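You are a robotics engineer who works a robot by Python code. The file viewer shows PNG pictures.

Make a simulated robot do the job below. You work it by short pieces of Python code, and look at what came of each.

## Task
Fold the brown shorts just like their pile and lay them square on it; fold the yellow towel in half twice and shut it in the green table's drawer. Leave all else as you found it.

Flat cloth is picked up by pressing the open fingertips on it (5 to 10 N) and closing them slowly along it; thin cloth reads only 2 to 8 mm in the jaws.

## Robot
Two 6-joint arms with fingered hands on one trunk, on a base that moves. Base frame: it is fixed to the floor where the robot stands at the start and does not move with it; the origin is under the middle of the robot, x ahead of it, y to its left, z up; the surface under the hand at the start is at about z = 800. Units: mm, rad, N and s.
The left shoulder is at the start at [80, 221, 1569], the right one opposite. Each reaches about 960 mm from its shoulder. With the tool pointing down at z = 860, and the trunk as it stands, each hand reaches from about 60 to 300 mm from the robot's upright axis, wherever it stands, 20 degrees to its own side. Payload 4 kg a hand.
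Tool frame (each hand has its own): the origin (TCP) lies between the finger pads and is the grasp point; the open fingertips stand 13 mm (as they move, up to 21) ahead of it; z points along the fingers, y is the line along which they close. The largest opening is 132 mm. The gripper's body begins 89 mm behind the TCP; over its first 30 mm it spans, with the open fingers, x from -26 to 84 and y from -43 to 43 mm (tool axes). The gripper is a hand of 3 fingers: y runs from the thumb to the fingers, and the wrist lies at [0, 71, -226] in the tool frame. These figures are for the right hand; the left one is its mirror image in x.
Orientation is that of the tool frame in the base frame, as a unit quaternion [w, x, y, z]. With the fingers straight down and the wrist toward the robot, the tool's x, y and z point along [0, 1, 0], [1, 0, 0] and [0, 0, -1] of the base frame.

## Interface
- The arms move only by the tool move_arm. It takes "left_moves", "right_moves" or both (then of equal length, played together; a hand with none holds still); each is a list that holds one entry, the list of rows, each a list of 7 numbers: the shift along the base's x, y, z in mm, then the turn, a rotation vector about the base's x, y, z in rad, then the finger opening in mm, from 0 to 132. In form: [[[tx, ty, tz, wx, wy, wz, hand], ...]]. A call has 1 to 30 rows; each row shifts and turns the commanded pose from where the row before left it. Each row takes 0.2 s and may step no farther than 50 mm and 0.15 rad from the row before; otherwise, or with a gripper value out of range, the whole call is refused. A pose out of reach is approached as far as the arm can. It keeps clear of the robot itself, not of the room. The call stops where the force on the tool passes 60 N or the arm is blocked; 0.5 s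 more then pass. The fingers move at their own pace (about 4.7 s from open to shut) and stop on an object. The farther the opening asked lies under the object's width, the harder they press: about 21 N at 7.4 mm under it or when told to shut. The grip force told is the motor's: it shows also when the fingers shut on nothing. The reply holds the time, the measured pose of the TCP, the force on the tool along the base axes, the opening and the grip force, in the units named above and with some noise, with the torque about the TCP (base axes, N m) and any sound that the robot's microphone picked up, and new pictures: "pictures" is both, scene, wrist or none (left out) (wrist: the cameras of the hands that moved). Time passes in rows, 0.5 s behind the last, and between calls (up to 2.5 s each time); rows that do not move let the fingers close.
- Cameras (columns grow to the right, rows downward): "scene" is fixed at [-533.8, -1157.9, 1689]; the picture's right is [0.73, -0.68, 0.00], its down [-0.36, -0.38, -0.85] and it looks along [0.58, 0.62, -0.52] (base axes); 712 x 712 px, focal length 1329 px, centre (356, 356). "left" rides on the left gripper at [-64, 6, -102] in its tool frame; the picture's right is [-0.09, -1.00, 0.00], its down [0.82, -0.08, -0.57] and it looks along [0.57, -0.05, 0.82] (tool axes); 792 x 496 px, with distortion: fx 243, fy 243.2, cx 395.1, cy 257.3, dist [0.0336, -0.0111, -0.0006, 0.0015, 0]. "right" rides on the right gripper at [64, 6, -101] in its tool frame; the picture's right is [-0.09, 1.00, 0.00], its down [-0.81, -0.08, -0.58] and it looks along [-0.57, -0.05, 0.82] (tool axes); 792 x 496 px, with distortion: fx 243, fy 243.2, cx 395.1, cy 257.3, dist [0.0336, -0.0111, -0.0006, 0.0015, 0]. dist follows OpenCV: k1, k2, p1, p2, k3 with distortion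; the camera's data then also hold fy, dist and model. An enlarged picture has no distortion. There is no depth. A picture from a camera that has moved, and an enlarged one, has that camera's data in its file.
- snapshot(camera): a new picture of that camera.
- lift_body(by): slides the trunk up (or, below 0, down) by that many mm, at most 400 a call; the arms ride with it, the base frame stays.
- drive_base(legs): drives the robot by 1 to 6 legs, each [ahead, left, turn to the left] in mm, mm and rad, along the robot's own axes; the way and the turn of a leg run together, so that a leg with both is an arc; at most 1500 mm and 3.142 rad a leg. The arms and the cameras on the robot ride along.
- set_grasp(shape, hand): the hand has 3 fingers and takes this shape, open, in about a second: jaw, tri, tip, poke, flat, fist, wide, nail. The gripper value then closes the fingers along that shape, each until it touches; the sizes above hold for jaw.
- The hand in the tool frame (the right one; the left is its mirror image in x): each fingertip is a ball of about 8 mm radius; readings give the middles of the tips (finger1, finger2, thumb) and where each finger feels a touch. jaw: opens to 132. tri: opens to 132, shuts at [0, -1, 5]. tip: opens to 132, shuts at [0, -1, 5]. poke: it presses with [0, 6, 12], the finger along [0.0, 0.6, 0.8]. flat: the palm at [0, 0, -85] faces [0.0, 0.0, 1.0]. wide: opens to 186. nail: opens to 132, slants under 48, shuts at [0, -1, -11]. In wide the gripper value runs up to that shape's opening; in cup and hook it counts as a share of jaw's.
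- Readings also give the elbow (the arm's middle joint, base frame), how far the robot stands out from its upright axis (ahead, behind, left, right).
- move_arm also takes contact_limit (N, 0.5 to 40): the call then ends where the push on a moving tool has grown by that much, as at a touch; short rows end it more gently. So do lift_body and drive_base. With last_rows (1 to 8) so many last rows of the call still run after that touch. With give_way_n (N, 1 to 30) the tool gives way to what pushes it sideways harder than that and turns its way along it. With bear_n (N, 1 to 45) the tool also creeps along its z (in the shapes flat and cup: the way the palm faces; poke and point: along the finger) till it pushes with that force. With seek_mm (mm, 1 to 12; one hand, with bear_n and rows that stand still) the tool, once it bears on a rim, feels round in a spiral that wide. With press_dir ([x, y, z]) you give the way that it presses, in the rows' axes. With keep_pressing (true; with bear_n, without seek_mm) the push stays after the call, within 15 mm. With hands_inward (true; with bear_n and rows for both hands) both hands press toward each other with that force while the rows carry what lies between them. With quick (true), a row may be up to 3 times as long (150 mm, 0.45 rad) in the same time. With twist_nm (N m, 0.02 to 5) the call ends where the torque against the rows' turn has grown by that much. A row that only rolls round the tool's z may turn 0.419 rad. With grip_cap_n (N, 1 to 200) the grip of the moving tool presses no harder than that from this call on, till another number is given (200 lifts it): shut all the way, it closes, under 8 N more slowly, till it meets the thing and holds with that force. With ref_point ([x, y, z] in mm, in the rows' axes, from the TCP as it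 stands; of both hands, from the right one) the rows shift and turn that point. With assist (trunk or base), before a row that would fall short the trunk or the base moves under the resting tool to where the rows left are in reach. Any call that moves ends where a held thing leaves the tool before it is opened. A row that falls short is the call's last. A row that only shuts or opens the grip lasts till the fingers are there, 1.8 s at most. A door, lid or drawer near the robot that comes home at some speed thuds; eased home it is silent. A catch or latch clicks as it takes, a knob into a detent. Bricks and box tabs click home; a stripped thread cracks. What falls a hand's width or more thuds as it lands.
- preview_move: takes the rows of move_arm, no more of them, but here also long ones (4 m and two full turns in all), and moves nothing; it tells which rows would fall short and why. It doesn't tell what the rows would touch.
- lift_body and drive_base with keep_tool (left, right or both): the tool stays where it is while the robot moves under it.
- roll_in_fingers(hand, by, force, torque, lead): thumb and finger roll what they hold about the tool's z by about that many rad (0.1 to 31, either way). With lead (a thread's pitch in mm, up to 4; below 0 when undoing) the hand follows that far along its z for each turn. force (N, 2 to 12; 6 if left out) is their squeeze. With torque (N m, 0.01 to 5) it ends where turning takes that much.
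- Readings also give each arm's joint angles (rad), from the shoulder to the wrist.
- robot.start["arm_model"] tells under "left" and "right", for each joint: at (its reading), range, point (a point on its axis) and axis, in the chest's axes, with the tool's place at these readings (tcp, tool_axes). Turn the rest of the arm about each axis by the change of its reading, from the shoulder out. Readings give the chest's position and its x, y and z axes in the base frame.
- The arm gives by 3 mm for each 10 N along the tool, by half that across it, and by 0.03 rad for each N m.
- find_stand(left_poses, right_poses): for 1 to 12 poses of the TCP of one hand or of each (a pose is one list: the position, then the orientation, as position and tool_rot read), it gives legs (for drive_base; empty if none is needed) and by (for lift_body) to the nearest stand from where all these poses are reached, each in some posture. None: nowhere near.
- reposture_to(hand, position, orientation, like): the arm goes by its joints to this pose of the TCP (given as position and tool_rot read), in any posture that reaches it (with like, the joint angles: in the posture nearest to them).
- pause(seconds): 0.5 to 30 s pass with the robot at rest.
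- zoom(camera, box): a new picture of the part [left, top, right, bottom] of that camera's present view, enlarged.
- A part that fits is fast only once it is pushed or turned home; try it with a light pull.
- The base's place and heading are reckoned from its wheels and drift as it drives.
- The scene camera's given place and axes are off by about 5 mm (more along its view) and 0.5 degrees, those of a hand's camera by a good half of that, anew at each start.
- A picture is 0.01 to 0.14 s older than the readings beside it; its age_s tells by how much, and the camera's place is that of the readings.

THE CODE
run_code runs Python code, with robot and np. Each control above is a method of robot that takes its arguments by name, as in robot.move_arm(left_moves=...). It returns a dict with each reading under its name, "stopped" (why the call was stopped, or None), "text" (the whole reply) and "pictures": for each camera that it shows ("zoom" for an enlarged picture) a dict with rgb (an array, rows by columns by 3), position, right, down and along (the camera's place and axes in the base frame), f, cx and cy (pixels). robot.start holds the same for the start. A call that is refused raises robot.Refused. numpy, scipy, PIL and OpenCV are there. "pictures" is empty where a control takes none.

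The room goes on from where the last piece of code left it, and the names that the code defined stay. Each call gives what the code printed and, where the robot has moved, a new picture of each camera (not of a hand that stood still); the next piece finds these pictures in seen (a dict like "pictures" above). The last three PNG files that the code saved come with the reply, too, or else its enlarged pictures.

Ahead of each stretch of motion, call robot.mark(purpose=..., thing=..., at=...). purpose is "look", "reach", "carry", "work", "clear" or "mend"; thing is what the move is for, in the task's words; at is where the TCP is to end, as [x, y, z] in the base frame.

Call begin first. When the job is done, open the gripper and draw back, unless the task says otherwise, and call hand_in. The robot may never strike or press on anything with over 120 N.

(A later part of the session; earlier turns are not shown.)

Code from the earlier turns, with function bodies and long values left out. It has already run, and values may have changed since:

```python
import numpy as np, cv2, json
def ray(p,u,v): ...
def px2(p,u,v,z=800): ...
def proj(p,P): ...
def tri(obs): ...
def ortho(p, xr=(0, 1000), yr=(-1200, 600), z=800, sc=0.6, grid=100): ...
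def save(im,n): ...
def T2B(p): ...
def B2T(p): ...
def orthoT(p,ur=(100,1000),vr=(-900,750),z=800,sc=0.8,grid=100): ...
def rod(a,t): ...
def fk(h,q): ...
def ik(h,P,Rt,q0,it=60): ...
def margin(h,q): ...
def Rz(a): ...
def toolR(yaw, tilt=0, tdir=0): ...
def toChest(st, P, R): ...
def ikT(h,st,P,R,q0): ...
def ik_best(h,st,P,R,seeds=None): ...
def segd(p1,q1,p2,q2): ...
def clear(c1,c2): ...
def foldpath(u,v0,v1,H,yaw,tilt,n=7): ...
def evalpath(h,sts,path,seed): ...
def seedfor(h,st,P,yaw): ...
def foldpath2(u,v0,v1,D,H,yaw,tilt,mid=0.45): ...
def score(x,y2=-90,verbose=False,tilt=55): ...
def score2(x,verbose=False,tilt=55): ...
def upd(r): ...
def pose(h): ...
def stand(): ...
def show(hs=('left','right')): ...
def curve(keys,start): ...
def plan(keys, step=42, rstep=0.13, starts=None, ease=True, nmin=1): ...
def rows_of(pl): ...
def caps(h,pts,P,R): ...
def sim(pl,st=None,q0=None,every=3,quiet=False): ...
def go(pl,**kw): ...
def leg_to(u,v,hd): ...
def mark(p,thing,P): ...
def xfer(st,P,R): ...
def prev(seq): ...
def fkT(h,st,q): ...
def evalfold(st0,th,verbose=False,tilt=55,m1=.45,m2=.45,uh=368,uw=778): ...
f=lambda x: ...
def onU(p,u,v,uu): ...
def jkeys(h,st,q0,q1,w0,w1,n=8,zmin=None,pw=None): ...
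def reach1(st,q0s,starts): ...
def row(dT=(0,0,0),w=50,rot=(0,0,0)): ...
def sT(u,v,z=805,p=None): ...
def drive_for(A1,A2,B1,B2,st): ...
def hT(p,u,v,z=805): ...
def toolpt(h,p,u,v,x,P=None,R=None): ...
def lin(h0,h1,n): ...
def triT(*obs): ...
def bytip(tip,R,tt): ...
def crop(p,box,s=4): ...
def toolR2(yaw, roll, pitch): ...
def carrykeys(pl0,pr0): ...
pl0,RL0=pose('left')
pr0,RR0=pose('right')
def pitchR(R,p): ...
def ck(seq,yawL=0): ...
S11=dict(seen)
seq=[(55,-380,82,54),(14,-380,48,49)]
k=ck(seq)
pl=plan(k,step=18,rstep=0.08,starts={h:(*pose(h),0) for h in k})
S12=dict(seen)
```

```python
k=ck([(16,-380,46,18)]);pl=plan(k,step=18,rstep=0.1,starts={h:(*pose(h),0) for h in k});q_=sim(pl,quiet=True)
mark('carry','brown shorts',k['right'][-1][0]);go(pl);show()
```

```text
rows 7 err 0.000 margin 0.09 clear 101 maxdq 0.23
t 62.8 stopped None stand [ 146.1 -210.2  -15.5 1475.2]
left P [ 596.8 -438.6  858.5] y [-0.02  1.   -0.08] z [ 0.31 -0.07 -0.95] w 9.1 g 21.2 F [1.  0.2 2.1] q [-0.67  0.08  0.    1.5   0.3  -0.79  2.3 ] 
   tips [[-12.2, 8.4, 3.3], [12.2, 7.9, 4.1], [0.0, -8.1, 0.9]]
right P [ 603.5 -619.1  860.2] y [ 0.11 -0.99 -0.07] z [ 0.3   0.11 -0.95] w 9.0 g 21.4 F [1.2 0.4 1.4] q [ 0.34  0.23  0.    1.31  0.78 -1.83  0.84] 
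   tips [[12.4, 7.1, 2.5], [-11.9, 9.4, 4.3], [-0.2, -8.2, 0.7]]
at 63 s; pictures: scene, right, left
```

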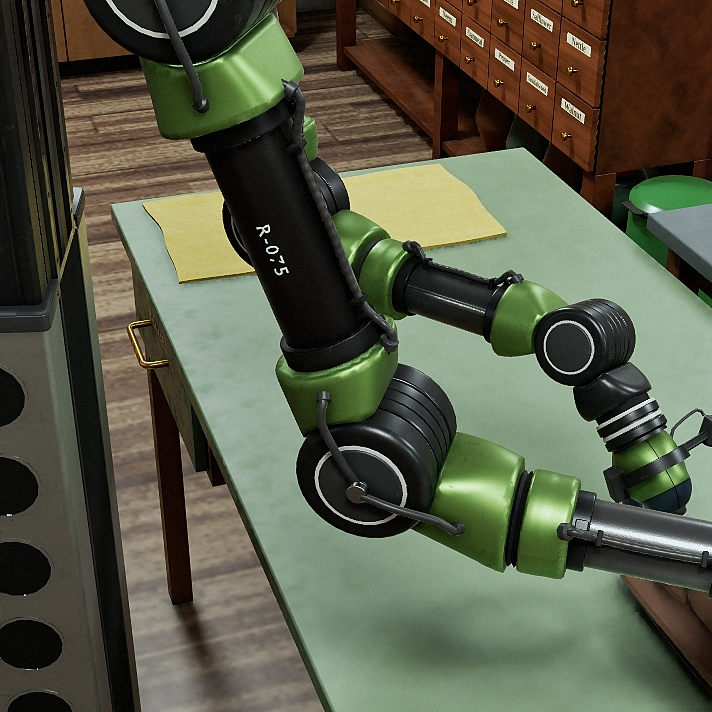

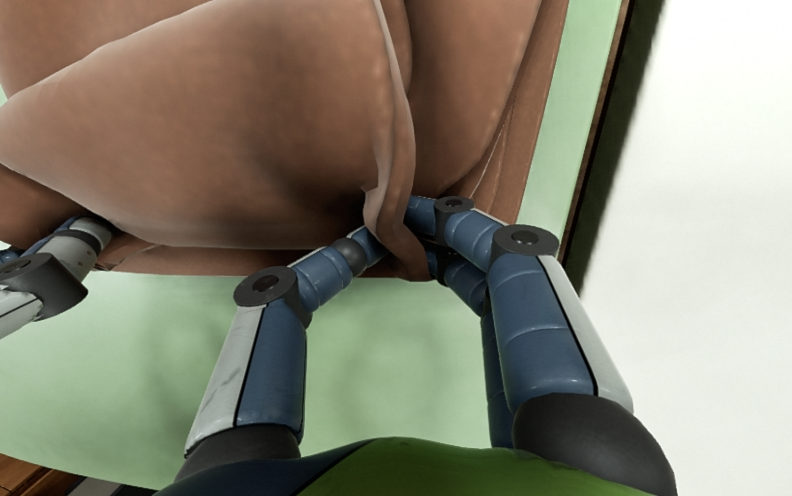

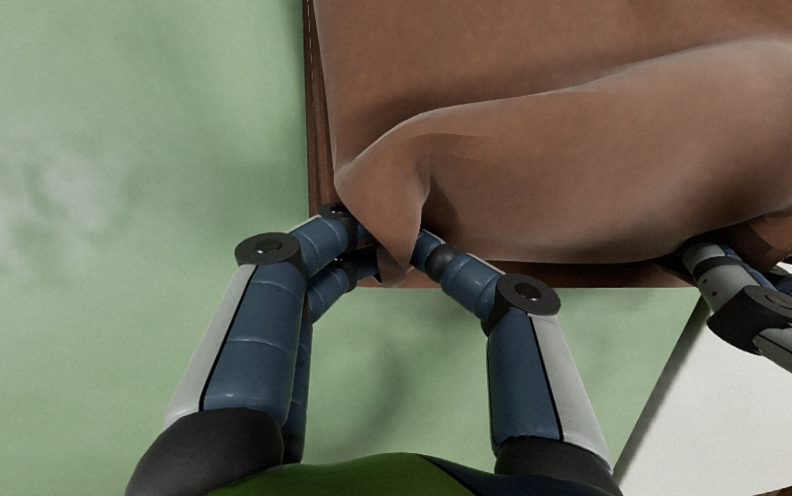

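```python
k=ck([(3,-380,42,18)]);pl1=plan(k,step=7,starts={h:(*pose(h),0) for h in k})
oL=np.array([1,22,0.]);oR=np.array([-1,-22,0.])
pl2={}
for h,o in(('left',oL),('right',oR)):
    a=pl1[h][-1];b=(a[0]+o,a[1],50);a2=(a[0],a[1],8)
    pl2[h]=[a]+lin(a2,b,8)
k3={h:[(pl2[h][-1][0]+[-30,s*4,12],pitchR(R,22),50),(pl2[h][-1][0]+[-55,s*8,75],pitchR(R,32),50),(pl2[h][-1][0]+[-20,s*8,150],pitchR(R,46),50)] for h,s,R in(('left',1,RL0),('right',-1,RR0))}
pl3=plan(k3,step=30,starts={h:pl2[h][-1] for h in k3})
full={h:pl1[h]+pl2[h][1:]+pl3[h][1:] for h in pl1};sim(full,every=4)
pv=robot.preview_move(**rows_of(full));print(pv['text'])
if 'every row is in reach' in pv['text']:
    mark('carry','brown shorts',k['right'][-1][0]);go(pl1)
    mark('clear','brown shorts',k3['right'][-1][0]);go({h:pl2[h]+pl3[h][1:] for h in pl2});show()
```

```text
0  l [ 597. -439.  858.] q[-0.68  0.09  1.48  0.29 -0.78  2.31] e0.000 el1105 wr1067 r [ 604. -619.  860.] q[ 0.35  0.23  1.29  0.78 -1.84  0.83] e0.000 el1120 wr1069 cl 101
4  l [ 585. -436.  855.] q[-0.7   0.07  1.49  0.27 -0.77  2.34] e0.000 el1104 wr1063 r [ 590. -622.  855.] q[ 0.37  0.21  1.31  0.77 -1.85  0.8 ] e0.000 el1117 wr1064 cl 106
8  l [ 585. -425.  855.] q[-0.68  0.04  1.52  0.29 -0.77  2.32] e0.000 el1102 wr1063 r [ 590. -633.  855.] q[ 0.39  0.23  1.29  0.76 -1.86  0.78] e0.000 el1120 wr1064 cl 128
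12  l [ 573. -415.  857.] q[-0.71 -0.01  1.58  0.24 -0.76  2.35] e0.000 el1100 wr1063 r [ 577. -643.  858.] q[ 0.44  0.21  1.32  0.76 -1.88  0.74] e0.000 el1117 wr1065 cl 148
16  l [ 533. -409.  947.] q[-0.94 -0.13  1.89 -0.23 -0.83  2.63] e0.000 el1098 wr1125 r [ 537. -650.  948.] q[ 0.61  0.04  1.72  0.95 -2.01  0.67] e0.019 el1102 wr1128 cl 145
19  l [ 566. -409. 1005.] q[-0.93 -0.12  1.97 -0.35 -0.85  2.56] e0.000 el1098 wr1157 r [ 570. -650. 1005.] q[ 0.61  0.05  1.79  1.1  -1.98  0.67] e0.000 el1103 wr1159 cl 145
rows 19 err 0.019 margin 0.00 clear 101 maxdq 0.14
every row is in reach
left fingertips at the last pose, as now bent (base frame): [[361.0, -603.0, 1010.0], [345.0, -596.0, 992.0], [344.0, -613.0, 1004.0]]
right fingertips at the last pose, as now bent (base frame): [[260.0, -838.0, 1010.0], [244.0, -834.0, 992.0], [255.0, -820.0, 1004.0]]
t 67.6 stopped None stand [ 146.  -210.2  -15.5 1475.2]
left P [ 565.8 -408.8 1004.3] y [ 0.01  1.   -0.06] z [ 0.72 -0.05 -0.69] w 50.2 g 0.1 F [-2.3  2.1  1.4] q [-0.92 -0.13  0.    1.98 -0.34 -0.84  2.55] 
   tips [[-11.8, 33.0, 4.9], [11.3, 32.9, 5.2], [0.7, -33.8, 3.9]]
right P [ 569.8 -650.6 1004.8] y [ 0.14 -0.99 -0.04] z [ 0.71  0.12 -0.7 ] w 48.8 g 0.2 F [-0.8 -0.9 -0.5] q [ 0.59  0.05  0.    1.8   1.1  -1.97  0.68] 
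   tips [[11.9, 31.8, 6.3], [-12.3, 33.1, 4.9], [-0.1, -33.5, 3.7]]
at 68 s; pictures: scene, right, left
```

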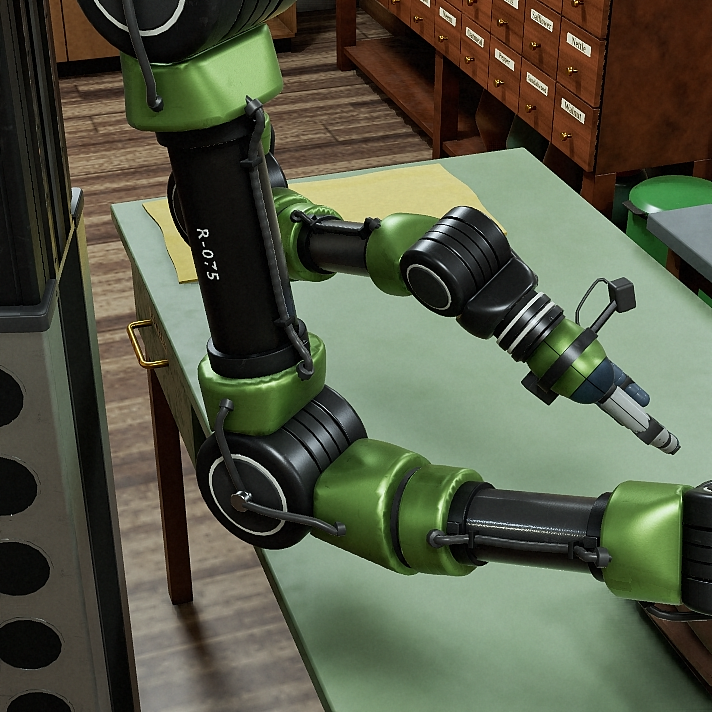

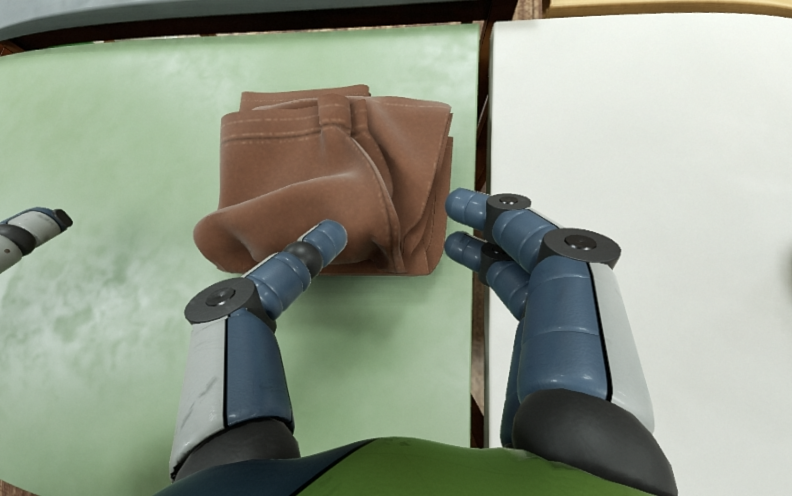

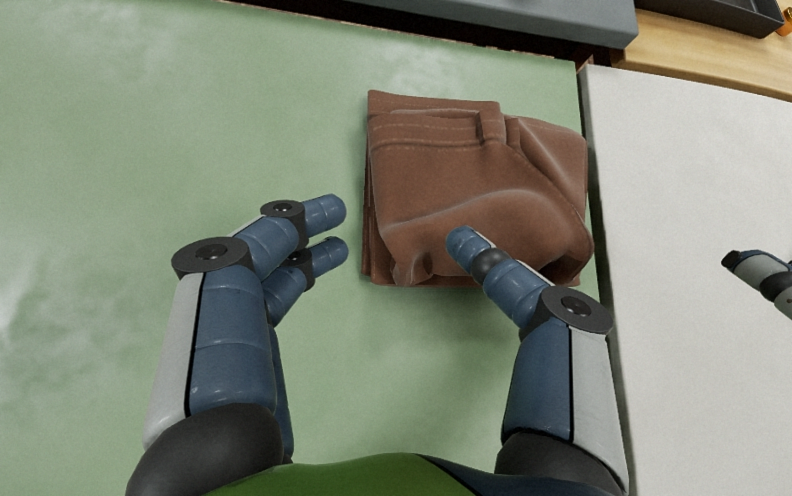

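```python
S13=dict(seen)
zb=robot.zoom(camera='left',box=[340,70,620,310])['pictures']['zoom'];zc=robot.zoom(camera='right',box=[180,70,480,300])['pictures']['zoom']
zd=robot.zoom(camera='scene',box=[600,560,712,712])['pictures']['zoom']
```

```text
at 68 s; pictures: 100_zoom.png, 101_zoom.png, 102_zoom.png
```

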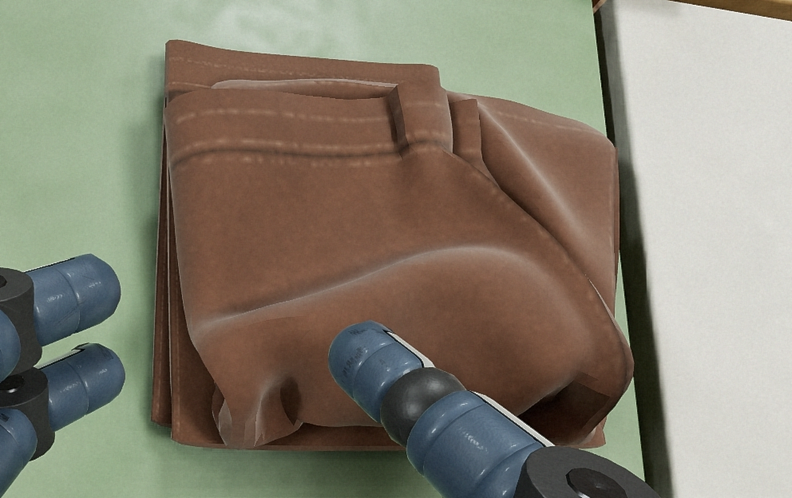

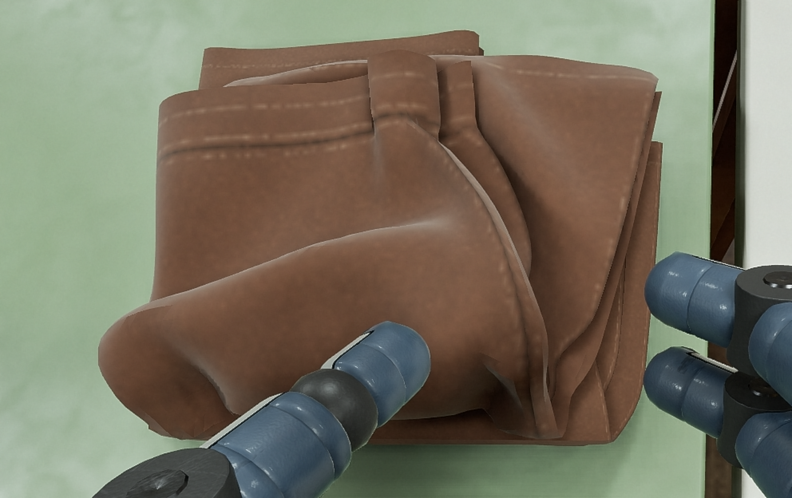

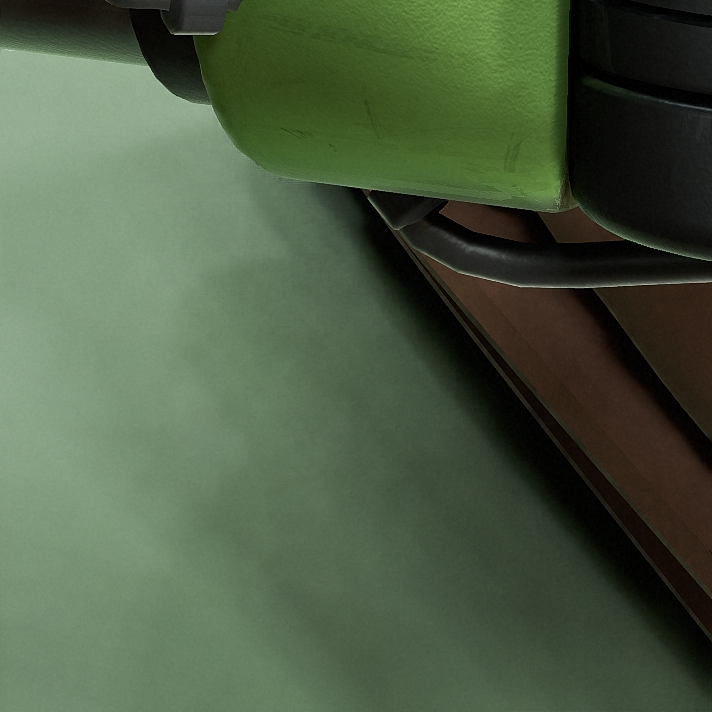

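```python
from scipy.ndimage import gaussian_filter
def mosaic(cam,boxes): return [robot.zoom(camera=cam,box=b)['pictures']['zoom'] for b in boxes]
def hmap(pa,pb,ur,vr,zs,sc=1.0,sig=7):
    best=None;S=[]
    for z in zs:
        a=cv2.cvtColor(orthoT(pa,ur,vr,z,sc,0),cv2.COLOR_RGB2GRAY).astype(np.float32);b=cv2.cvtColor(orthoT(pb,ur,vr,z,sc,0),cv2.COLOR_RGB2GRAY).astype(np.float32)
        a=np.log(a+10);b=np.log(b+10)
        a=gaussian_filter(a,1.0)-gaussian_filter(a,4);b=gaussian_filter(b,1.0)-gaussian_filter(b,4)
        a=a/np.sqrt(gaussian_filter(a*a,4)+1e-6);b=b/np.sqrt(gaussian_filter(b*b,4)+1e-6)
        S.append(gaussian_filter(a*b,sig)/np.sqrt(gaussian_filter(a*a,sig)*gaussian_filter(b*b,sig)+1e-9))
    S=np.array(S);return np.array(zs)[S.argmax(0)],S.max(0)
ur=(540,860);vr=(-720,-360)
H,C=hmap(zb,zc,ur,vr,np.arange(800,910,1.0))
print('      ',list(range(-390,-700,-25)))
for u in range(830,550,-20):
    print(u,' '.join(('%4d'%H[ur[1]-u,vr[1]-v] if C[ur[1]-u,vr[1]-v]>0.42 else '   .') for v in range(-390,-700,-25)))
print('waist L corner',triT((zb,168,102),(zc,162,100)),'pleat',triT((zb,402,149),(zc,374,120)),'waist R',triT((zb,442,88),(zc,432,55)),'hem R',triT((zb,614,141),(zc,656,76)))
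print('fold L corner',triT((zb,245,447),(zc,170,437)),'fold R corner',triT((zb,580,443),(zc,553,436)),'pile waist L',triT((zb,167,41),(zc,205,48)),'pile near R',triT((zb,606,444),(zc,610,441)))
```

```text
[-390, -415, -440, -465, -490, -515, -540, -565, -590, -615, -640, -665, -690]
830    .    .  892  894  896    .    .    .    .    .  813  810    .
810    .    .  909  909    .    .  804    .    .    .    .    .  822
790    .    .    .  909    .  818  805  855    .    .    .    .  824
770    .    .    .  873  808  899    .  854  852  845    .    .  853
750    .    .    .  885  891  909    .  871  847    .  865    .  854
730    .    .    .    .    .    .  893    .  881  828  844    .  851
710    .    .    .    .  897    .    .  885  866  868    .    .  851
690  909    .    .    .    .    .    .  901    .    .  865  854  852
670  835  872    .    .    .    .  886    .    .    .  901  858  800
650  904  870    .  862  891  890  894    .    .    .  895  863    .
630    .  909    .  894  891    .    .    .    .  888  866    .  855
610  860    .  903    .    .    .    .    .    .    .    .    .    .
590    .    .    .    .    .  878  825    .  811  884  882  858  816
570  817  847    .  804    .    .    .    .    .    .    .    .  863
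waist L corner (array([ 766.4, -385.5,  850.6]), array([5.3, 5.3])) pleat (array([ 747. , -528.5,  858.3]), array([3.6, 3.6])) waist R (array([ 793.9, -556.9,  855.8]), array([1.7, 1.7])) hem R (array([ 784. , -687.5,  845.3]), array([3.4, 3.4]))
fold L corner (array([ 559.9, -438.6,  859.5]), array([2.1, 2.1])) fold R corner (array([ 574.4, -641.5,  844.7]), array([1.6, 1.6])) pile waist L (array([ 832.6, -380.5,  823.6]), array([3.3, 3.3])) pile near R (array([ 575.8, -671.4,  831.1]), array([0.8, 0.8]))
at 68 s; pictures: none, as the robot has not moved
```

```python
k={'left':[(np.array([580,-445,930.]),toolR2(92,0,32),50),(np.array([596,-450,890.]),toolR2(92,0,22),50),(np.array([612,-444,868.]),toolR2(92,0,15),50)],
   'right':[(np.array([586,-610,930.]),toolR2(-88,0,32),50),(np.array([604,-602,890.]),toolR2(-88,0,22),50),(np.array([622,-608,868.]),toolR2(-88,0,15),50)]}
pl=plan(k,step=22);q_=sim(pl)
k2={'left':[(np.array([622,-438,855.]),toolR2(92,0,12),50)],'right':[(np.array([632,-616,855.]),toolR2(-88,0,12),50)]}
pl2=plan(k2,step=5,starts={h:pl[h][-1] for h in k})
pv=robot.preview_move(**rows_of({h:pl[h]+pl2[h][1:] for h in k}));print(pv['text'])
if 'every row is in reach' in pv['text']:
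    mark('work','brown shorts',k2['right'][-1][0]);go(pl);go(pl2,contact_limit=7);show()
```

```text
0  l [ 566. -409. 1004.] q[-0.93 -0.12  1.97 -0.35 -0.85  2.56] e0.000 el1098 wr1157 r [ 570. -651. 1005.] q[ 0.61  0.05  1.79  1.1  -1.98  0.67] e0.000 el1103 wr1160 cl 146
3  l [ 573. -432.  962.] q[-0.9  -0.02  1.81 -0.26 -0.86  2.57] e0.000 el1100 wr1136 r [ 578. -625.  962.] q[ 0.5   0.02  1.76  0.98 -1.88  0.74] e0.000 el1102 wr1136 cl 102
6  l [ 587. -448.  908.] q[-0.81  0.09  1.6  -0.04 -0.88  2.52] e0.000 el1105 wr1109 r [ 594. -605.  908.] q[ 0.36  0.06  1.63  0.84 -1.78  0.88] e0.000 el1104 wr1108 cl 56
9  l [ 612. -444.  868.] q[-0.66  0.18  1.42  0.26 -0.91  2.36] e0.000 el1113 wr1086 r [ 622. -608.  868.] q[ 0.27  0.23  1.34  0.72 -1.76  0.98] e0.000 el1120 wr1086 cl 64
rows 9 err 0.000 margin 0.03 clear 52 maxdq 0.12
every row is in reach
left fingertips at the last pose, as now bent (base frame): [[411.0, -629.0, 853.0], [389.0, -621.0, 848.0], [374.0, -687.0, 851.0]]
right fingertips at the last pose, as now bent (base frame): [[323.0, -856.0, 851.0], [301.0, -848.0, 847.0], [336.0, -790.0, 851.0]]
t 71.6 stopped None stand [ 146.  -210.2  -15.5 1475.3]
left P [ 621.  -439.9  857.8] y [-0.03  1.   -0.01] z [ 0.21  0.   -0.98] w 52.6 g 6.6 F [-1.8 -3.3  5.7] q [-0.61  0.19  0.    1.38  0.34 -0.92  2.29] 
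   tips [[-11.8, 33.0, 4.9], [11.3, 32.9, 5.2], [-0.4, -36.6, 4.4]]
right P [ 631.9 -613.6  855.8] y [ 0.04 -1.   -0.01] z [ 0.21  0.02 -0.98] w 51.4 g 0.0 F [-1.4  5.1  4. ] q [ 0.24  0.3   0.    1.23  0.7  -1.75  0.99] 
   tips [[11.9, 33.0, 6.2], [-12.3, 33.1, 4.9], [-0.6, -36.6, 3.6]]
at 72 s; pictures: scene, right, left
```

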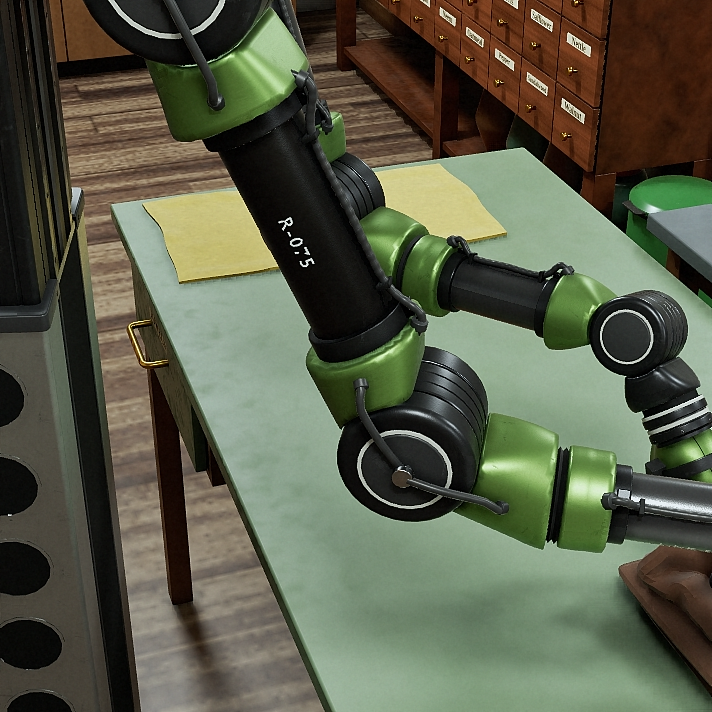

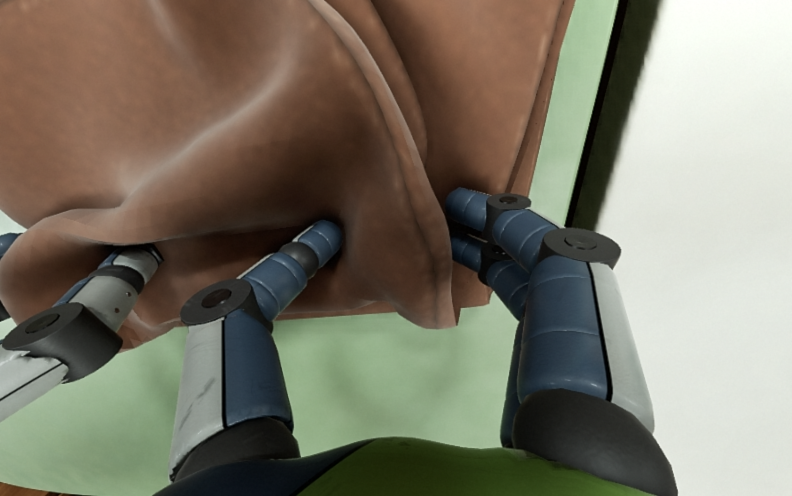

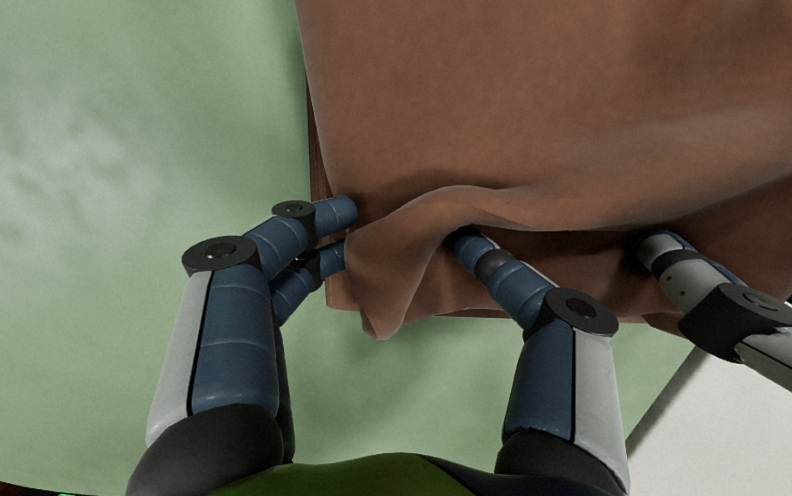

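```python
k={'left':[(np.array([612,-440,885.]),toolR2(92,0,16),50),(np.array([640,-436,925.]),toolR2(92,0,24),50),(np.array([712,-432,925.]),toolR2(92,0,28),40)],
   'right':[(np.array([622,-614,885.]),toolR2(-88,0,16),50),(np.array([650,-610,925.]),toolR2(-88,0,24),50),(np.array([716,-585,925.]),toolR2(-88,0,28),40)]}
pl=plan(k,step=24);q_=sim(pl,quiet=True)
pv=robot.preview_move(**rows_of(pl));print(pv['text'])
if 'every row is in reach' in pv['text']:
    mark('mend','brown shorts',k['right'][-1][0]);go(pl);show()
```

```text
rows 8 err 0.000 margin 0.20 clear 53 maxdq 0.11
every row is in reach
left fingertips at the last pose, as now bent (base frame): [[495.0, -663.0, 924.0], [476.0, -655.0, 912.0], [460.0, -721.0, 918.0]]
right fingertips at the last pose, as now bent (base frame): [[411.0, -866.0, 924.0], [391.0, -858.0, 913.0], [426.0, -799.0, 920.0]]
t 74.6 stopped None stand [ 146.  -210.2  -15.5 1475.2]
left P [ 712.3 -429.3  921.8] y [-0.04  1.    0.02] z [ 0.47  0.04 -0.88] w 40.0 g 0.0 F [-1.8  2.3  0.4] q [-0.55  0.24  0.    1.45  0.17 -0.9   2.2 ] 
   tips [[-12.7, 27.7, 5.7], [11.9, 28.1, 5.3], [0.0, -29.4, 4.0]]
right P [ 716.4 -587.4  923.7] y [ 0.03 -1.    0.  ] z [ 0.47  0.02 -0.88] w 39.0 g 0.1 F [-0.2 -1.   0.1] q [ 0.17  0.31  0.    1.35  0.83 -1.61  0.97] 
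   tips [[12.2, 27.3, 4.6], [-11.7, 27.6, 4.8], [0.0, -28.2, 3.1]]
at 75 s; pictures: scene, right, left
```

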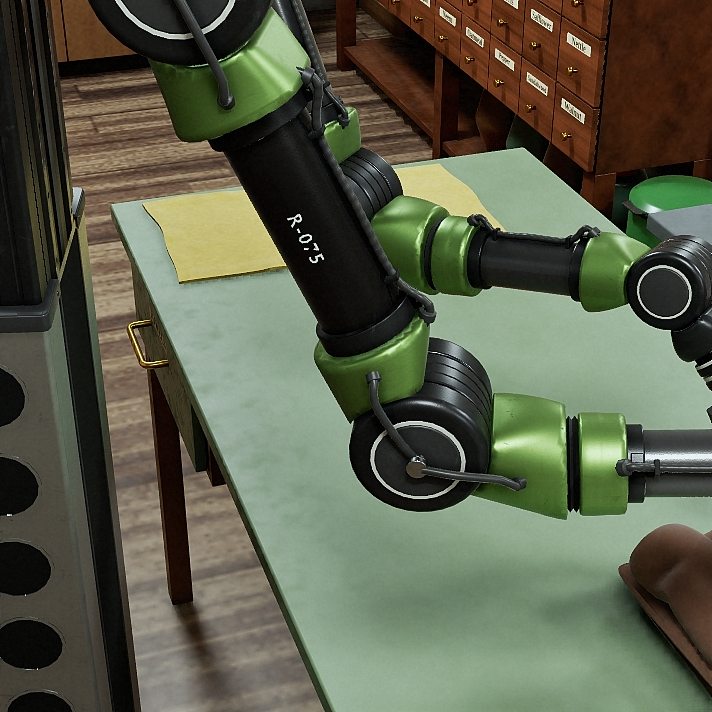

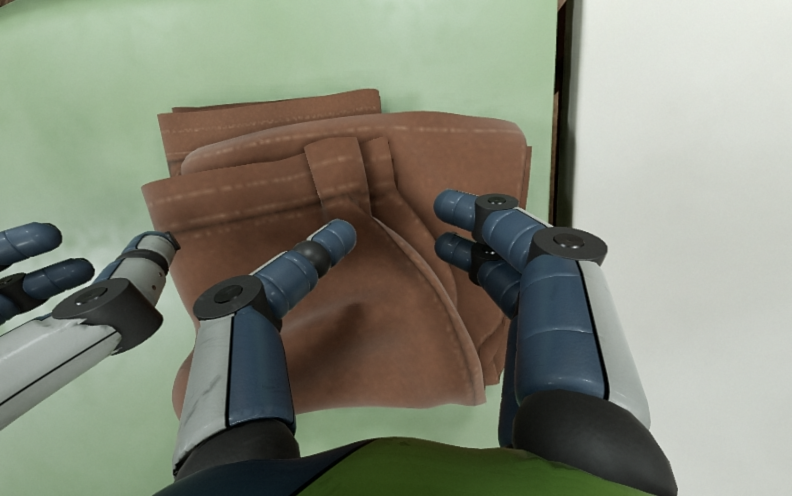

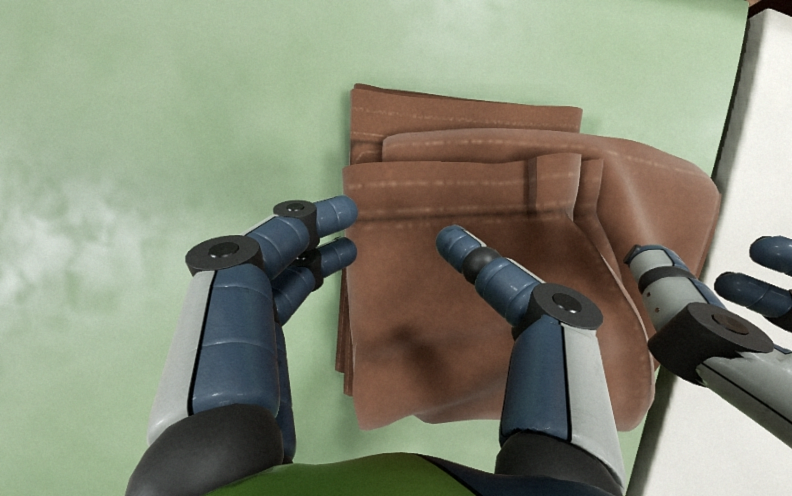

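```python
S14=dict(seen);l_,r_=S14['left'],S14['right']
for nm,a,b in [('waist L',(344,166),(142,186)),('waist R',(580,154),(357,137)),('pleat',(529,214),(322,208)),('seam L',(349,221),(160,229)),('hem L',(385,137),(183,163)),('hem R',(716,186),(523,128)),('pile wL',(351,89),(159,114)),('fold R',(636,428),(484,404))]:
    print(nm,triT((l_,*a),(r_,*b)))
H,C=hmap(l_,r_,ur,vr,np.arange(810,905,1.0),sig=9)
print('      ',list(range(-390,-700,-25)))
for u in range(830,550,-20):
    print(u,' '.join(('%4d'%H[ur[1]-u,vr[1]-v] if C[ur[1]-u,vr[1]-v]>0.4 else '   .') for v in range(-390,-700,-25)))
zd=robot.zoom(camera='scene',box=[572,500,712,712])['pictures']['zoom']
```

```text
waist L (array([ 764.1, -386.4,  852.2]), array([3., 3.]))
waist R (array([ 792.1, -558.6,  853.2]), array([1.2, 1.2]))
pleat (array([ 743.1, -528.4,  856. ]), array([0.1, 0.1]))
seam L (array([ 727.3, -394.5,  852.5]), array([5.9, 5.9]))
hem L (array([ 786.5, -413.8,  843.7]), array([1.3, 1.3]))
hem R (array([ 789.8, -682.6,  841.6]), array([4.8, 4.8]))
pile wL (array([ 831.5, -379.8,  820.6]), array([2.4, 2.4]))
fold R (array([ 581.3, -648. ,  858.3]), array([0.2, 0.2]))
       [-390, -415, -440, -465, -490, -515, -540, -565, -590, -615, -640, -665, -690]
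830  827    .    .    .    .    .    .    .    .  810  815  811  869
810    .    .    .    .    .    .    .    .    .  821  816  813  817
790    .    .  862  867  877  885    .    .  826    .    .    .  878
770    .    .    .  884  888    .    .  853  825    .    .    .  844
750    .    .    .  891  881  879    .  851  845    .    .    .  845
730    .    .  890  889  889  878    .    .    .  822  878    .    .
710    .    .    .    .    .    .    .  864  865    .    .    .    .
690    .    .    .    .    .    .    .    .  865    .    .    .    .
670    .    .    .    .    .  903    .    .    .  836    .    .    .
650  830    .    .    .    .    .    .    .    .    .    .    .    .
630  832    .    .    .    .    .    .    .    .  855  815    .    .
610    .    .    .    .    .    .    .    .    .    .  837  847    .
590    .    .    .    .    .    .    .    .    .    .    .  849    .
570    .    .    .    .  899    .    .    .    .    .    .  850    .
at 75 s; pictures: 110_zoom.png
```

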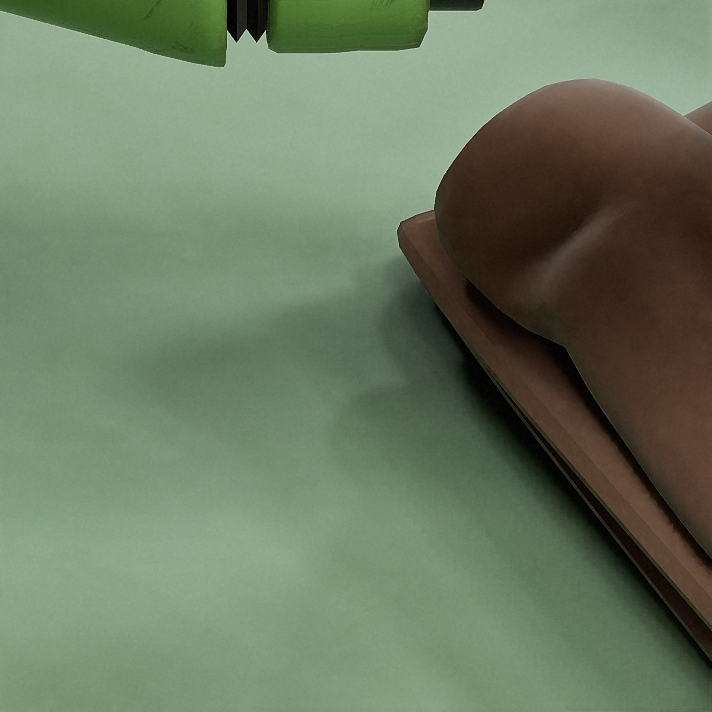

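```python
k={'left':[(np.array([708,-436,885.]),toolR2(92,0,15),40),(np.array([706,-438,858.]),toolR2(92,0,6),40)],
   'right':[(np.array([728,-636,885.]),toolR2(-88,0,16),28),(np.array([735,-648,850.]),toolR2(-88,0,8),24)]}
pl=plan(k,step=15);q_=sim(pl)
pv=robot.preview_move(**rows_of(pl));print(pv['text'])
if 'every row is in reach' in pv['text']:
    mark('mend','brown shorts',k['left'][-1][0]);go(pl);show()
```

```text
0  l [ 712. -429.  922.] q[-0.56  0.25  1.43  0.17 -0.89  2.21] e0.000 el1122 wr1123 r [ 716. -587.  924.] q[ 0.19  0.32  1.33  0.83 -1.61  0.95] e0.000 el1132 wr1123 cl 56
3  l [ 710. -433.  902.] q[-0.53  0.3   1.34  0.27 -0.92  2.19] e0.000 el1128 wr1113 r [ 723. -617.  904.] q[ 0.21  0.44  1.12  0.78 -1.63  0.94] e0.000 el1153 wr1113 cl 83
6  l [ 707. -437.  873.] q[-0.48  0.38  1.16  0.44 -0.95  2.14] e0.000 el1141 wr1095 r [ 731. -643.  871.] q[ 0.22  0.67  0.68  0.7  -1.57  0.89] e0.000 el1205 wr1090 cl 107
8  l [ 706. -438.  858.] q[-0.46  0.44  1.04  0.52 -0.97  2.11] e0.000 el1152 wr1083 r [ 735. -648.  850.] q[ 0.2   0.83  0.32  0.66 -1.46  0.83] e0.056 el1251 wr1078 cl 112
rows 8 err 0.056 margin 0.28 clear 56 maxdq 0.36
right hand would fall short: row 8 (row 8: the arm is stretched; short by 5.0 mm and 0.017 rad; the last pose is in reach with the trunk moved by -150.0 mm; with assist the robot looks for a place from which the rows are in reach)
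left fingertips at the last pose, as now bent (base frame): [[485.0, -670.0, 855.0], [463.0, -660.0, 852.0], [453.0, -718.0, 854.0]]
right fingertips at the last pose, as now bent (base frame): [[405.0, -923.0, 847.0], [382.0, -915.0, 843.0], [415.0, -866.0, 846.0]]
at 75 s; pictures: scene
```

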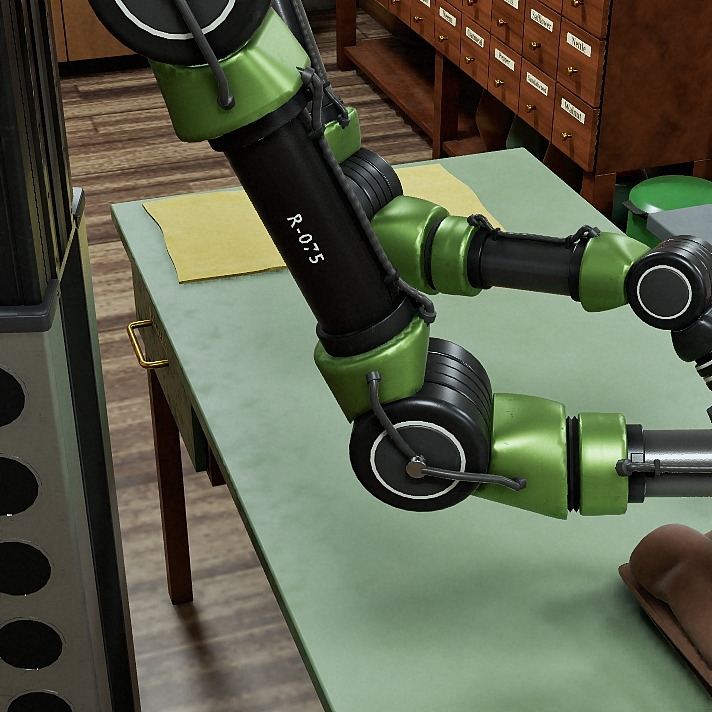

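```python
k={'left':[(np.array([708,-436,885.]),toolR2(92,0,15),40),(np.array([706,-438,858.]),toolR2(92,0,8),40)],
   'right':[(np.array([728,-634,885.]),toolR2(-92,0,25),28),(np.array([735,-646,849.]),toolR2(-94,0,23),24)]}
pl=plan(k,step=15);q_=sim(pl)
pv=robot.preview_move(**rows_of(pl));print(pv['text'])
if 'every row is in reach' in pv['text']:
    mark('mend','brown shorts',k['left'][-1][0]);go(pl);show()
```

```text
0  l [ 712. -429.  922.] q[-0.56  0.25  1.43  0.17 -0.89  2.21] e0.000 el1122 wr1123 r [ 716. -587.  924.] q[ 0.19  0.32  1.33  0.83 -1.61  0.95] e0.000 el1132 wr1123 cl 56
3  l [ 710. -433.  902.] q[-0.53  0.3   1.34  0.28 -0.92  2.18] e0.000 el1128 wr1113 r [ 723. -617.  904.] q[ 0.23  0.39  1.17  0.83 -1.58  0.9 ] e0.000 el1144 wr1104 cl 83
6  l [ 707. -437.  873.] q[-0.49  0.37  1.17  0.43 -0.94  2.14] e0.000 el1141 wr1094 r [ 731. -641.  870.] q[ 0.26  0.5   0.91  0.84 -1.5   0.83] e0.000 el1165 wr1073 cl 105
8  l [ 706. -438.  858.] q[-0.47  0.42  1.07  0.5  -0.95  2.11] e0.000 el1148 wr1082 r [ 735. -646.  849.] q[ 0.26  0.56  0.74  0.84 -1.43  0.79] e0.000 el1179 wr1053 cl 110
rows 8 err 0.000 margin 0.40 clear 56 maxdq 0.11
every row is in reach
left fingertips at the last pose, as now bent (base frame): [[485.0, -670.0, 855.0], [463.0, -660.0, 852.0], [453.0, -718.0, 854.0]]
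right fingertips at the last pose, as now bent (base frame): [[403.0, -921.0, 848.0], [383.0, -911.0, 838.0], [419.0, -866.0, 846.0]]
t 77.1 stopped None stand [ 146.  -210.2  -15.5 1475.5]
left P [ 705.8 -438.4  859.1] y [-0.04  1.   -0.  ] z [ 0.14  0.   -0.99] w 40.3 g 0.2 F [-0.2  0.5  1.3] q [-0.45  0.4   0.    1.1   0.5  -0.95  2.1 ] 
   tips [[-12.1, 27.9, 4.6], [11.9, 28.1, 5.3], [0.0, -29.4, 4.0]]
right P [ 735.3 -647.2  852.6] y [-0.06 -1.   -0.04] z [ 0.39  0.02 -0.92] w 25.0 g 0.1 F [-3.3 -2.2  9.8] q [ 0.25  0.55  0.    0.79  0.84 -1.44  0.81] 
   tips [[13.3, 20.3, 5.1], [-11.6, 18.5, 4.6], [-0.7, -21.6, 3.9]]
at 77 s; pictures: scene, right, left
```

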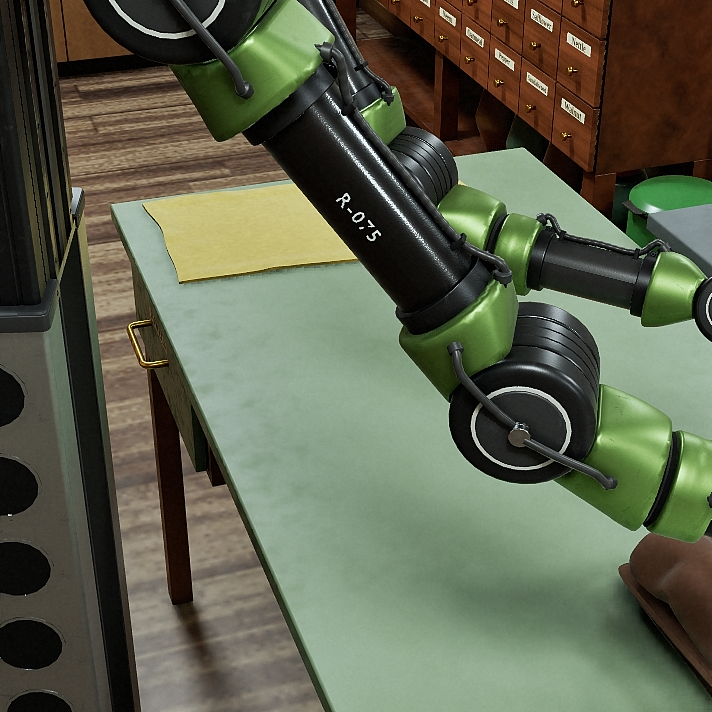

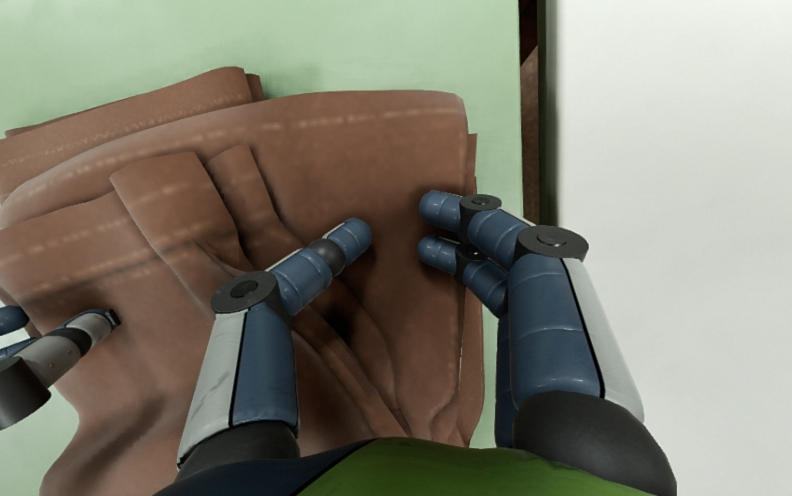

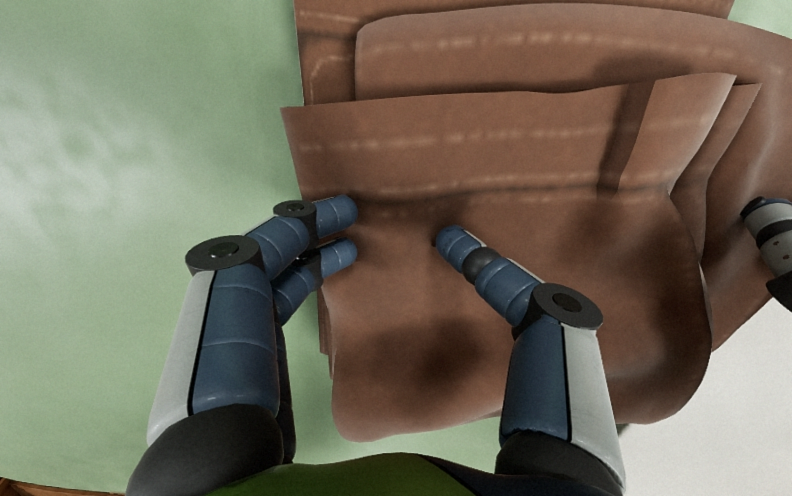

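```python
P,R=pose('left')
pl=plan({'left':[(P+[44,2,-2],R,40)]},step=6,starts={'left':(P,R,40)});sim(pl,quiet=True)
mark('mend','brown shorts',P+[44,2,-2]);go(pl);show()
```

```text
rows 9 err 0.000 margin 0.83 clear 106 maxdq 0.03
t 79.3 stopped None stand [ 146.  -210.2  -15.5 1475.4]
left P [ 749.7 -435.7  857. ] y [-0.04  1.   -0.01] z [ 0.14 -0.   -0.99] w 40.8 g 0.0 F [-1.9  0.9  1.6] q [-0.4   0.52  0.    0.9   0.56 -0.92  2.  ] 
   tips [[-12.1, 27.9, 4.6], [11.9, 28.1, 5.3], [0.0, -29.4, 4.0]]
right P [ 735.3 -646.2  853.3] y [-0.06 -1.   -0.04] z [ 0.39  0.02 -0.92] w 24.6 g 0.0 F [-3.6 -0.4 11.5] q [ 0.25  0.55  0.    0.79  0.83 -1.44  0.81] 
   tips [[13.3, 20.3, 5.1], [-12.6, 20.8, 4.4], [-0.7, -21.6, 3.9]]
at 79 s; pictures: scene, left
```

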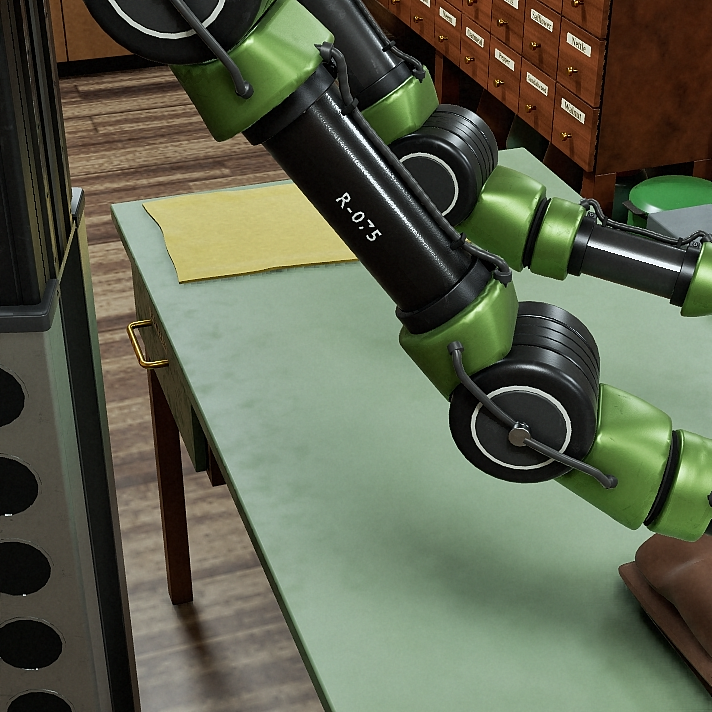

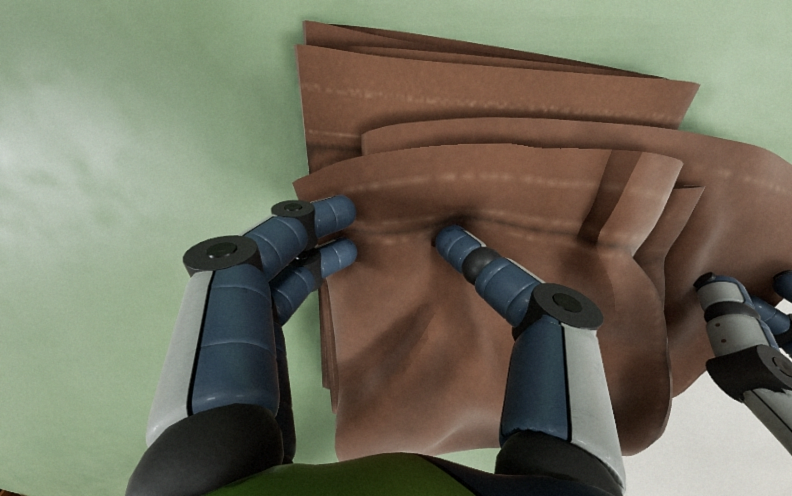

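```python
l_=seen['left'];r_=robot.snapshot(camera='right')['pictures']['right'];S15=dict(left=l_,right=r_)
zb=robot.zoom(camera='left',box=[270,100,480,420])['pictures']['zoom']
for z in (845,850,855,860):print(z,'corner',hT(l_,293,183,z).round(),'edge',hT(l_,322,272,z).round(),hT(l_,333,350,z).round(),'mid end',hT(l_,500,145,z).round(),'R',hT(l_,683,160,z).round())
print('hem L',hT(l_,363,134,843).round(),'pile L',hT(l_,297,46,826).round(),hT(l_,308,170,826).round())
save(r_['rgb'],'a.png');save(zb['rgb'],'b.png')
```

```text
845 corner [ 771. -384.] edge [ 723. -397.] [ 661. -404.] mid end [ 799. -477.] R [ 803. -563.]
850 corner [ 772. -386.] edge [ 726. -398.] [ 667. -405.] mid end [ 799. -475.] R [ 803. -557.]
855 corner [ 773. -387.] edge [ 729. -400.] [ 673. -406.] mid end [ 799. -473.] R [ 803. -552.]
860 corner [ 774. -389.] edge [ 732. -401.] [ 678. -407.] mid end [ 799. -471.] R [ 802. -546.]
hem L [ 796. -415.] pile L [ 826. -383.] [ 775. -385.]
at 79 s; pictures: a.png, b.png
```

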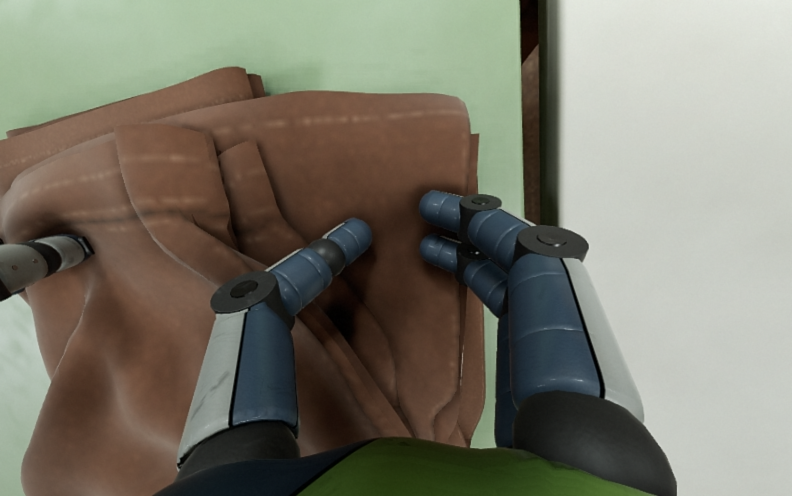

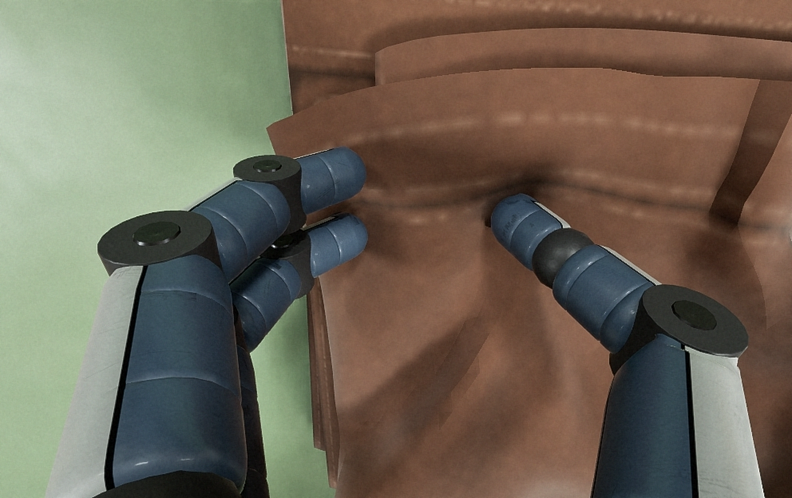

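```python
Rs=toolR(102,45,102);tt=[0,24.5,5]
pre=bytip([738,-372,841],Rs,tt);ins=bytip([742,-408,840],Rs,tt);print(pre,ins)
k={'left':[(np.array([746,-425,882.]),toolR2(94,8,6),36),(pre+[0,2,20],toolR(100,38,102),32),(pre,Rs,32),(ins,Rs,32)]}
pl=plan(k,step=14,rstep=0.12);q_=sim(pl)
cl=bytip([742,-408,840],Rs,[0,9,4])
sim(plan({'left':[(cl,Rs,0),(cl+[25,2,10],toolR(104,43,106),0),(cl+[50,4,8],toolR(105,42,110),0)]},starts={'left':pl['left'][-1]},step=15),q0=q_)
pv=robot.preview_move(**rows_of(pl));print(pv['text'])
if 'every row is in reach' in pv['text']:
    mark('mend','brown shorts',ins);go(pl);show()
```

```text
[ 740.87 -385.49  861.86] [ 744.87 -421.49  860.86]
0  l [ 750. -436.  857.] q[-0.41  0.53  0.87  0.56 -0.9   2.  ] e0.000 el1173 wr1080 cl 111
3  l [ 746. -423.  882.] q[-0.33  0.42  1.1   0.75 -0.96  1.94] e0.000 el1148 wr1090 cl 145
6  l [ 742. -390.  882.] q[-0.18  0.26  1.17  1.23 -0.95  1.61] e0.000 el1124 wr1042 cl 192
9  l [ 741. -388.  862.] q[-0.11  0.27  0.94  1.7  -0.99  1.2 ] e0.000 el1125 wr971 cl 205
12  l [ 745. -421.  861.] q[-0.18  0.34  0.84  1.76 -0.93  1.15] e0.000 el1135 wr970 cl 171
rows 12 err 0.000 margin 0.81 clear 111 maxdq 0.18
0  l [ 745. -421.  861.] q[-0.18  0.34  0.84  1.76 -0.93  1.15] e0.000 el1135 wr970 cl 171
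3  l [ 759. -410.  857.] q[-0.16  0.35  0.83  1.73 -0.91  1.15] e0.000 el1136 wr972 cl 183
6  l [ 793. -407.  857.] q[-0.15  0.43  0.73  1.74 -0.87  1.09] e0.000 el1150 wr978 cl 190
rows 6 err 0.000 margin 0.69 clear 171 maxdq 0.05
every row is in reach
left fingertips at the last pose, as now bent (base frame): [[521.0, -678.0, 837.0], [497.0, -673.0, 837.0], [500.0, -714.0, 878.0]]
t 83.2 stopped None stand [ 146.  -210.2  -15.5 1475.3]
left P [ 744.9 -421.8  860.7] y [-0.15  0.7  -0.7 ] z [ 0.15 -0.69 -0.71] w 31.8 g 0.1 F [-2.4  0.2  2.4] q [-0.17  0.33  0.    0.86  1.74 -0.94  1.17] 
   tips [[-12.5, 24.5, 5.4], [11.8, 24.1, 6.2], [-0.1, -26.0, 3.6]]
right P [ 735.1 -645.6  854. ] y [-0.06 -1.   -0.04] z [ 0.39  0.02 -0.92] w 23.7 g 0.0 F [-3.4  0.  12. ] q [ 0.24  0.55  0.    0.79  0.83 -1.44  0.82] 
   tips [[13.3, 20.3, 5.1], [-12.4, 20.6, 5.9], [-0.7, -21.6, 3.9]]
at 83 s; pictures: scene, left
```

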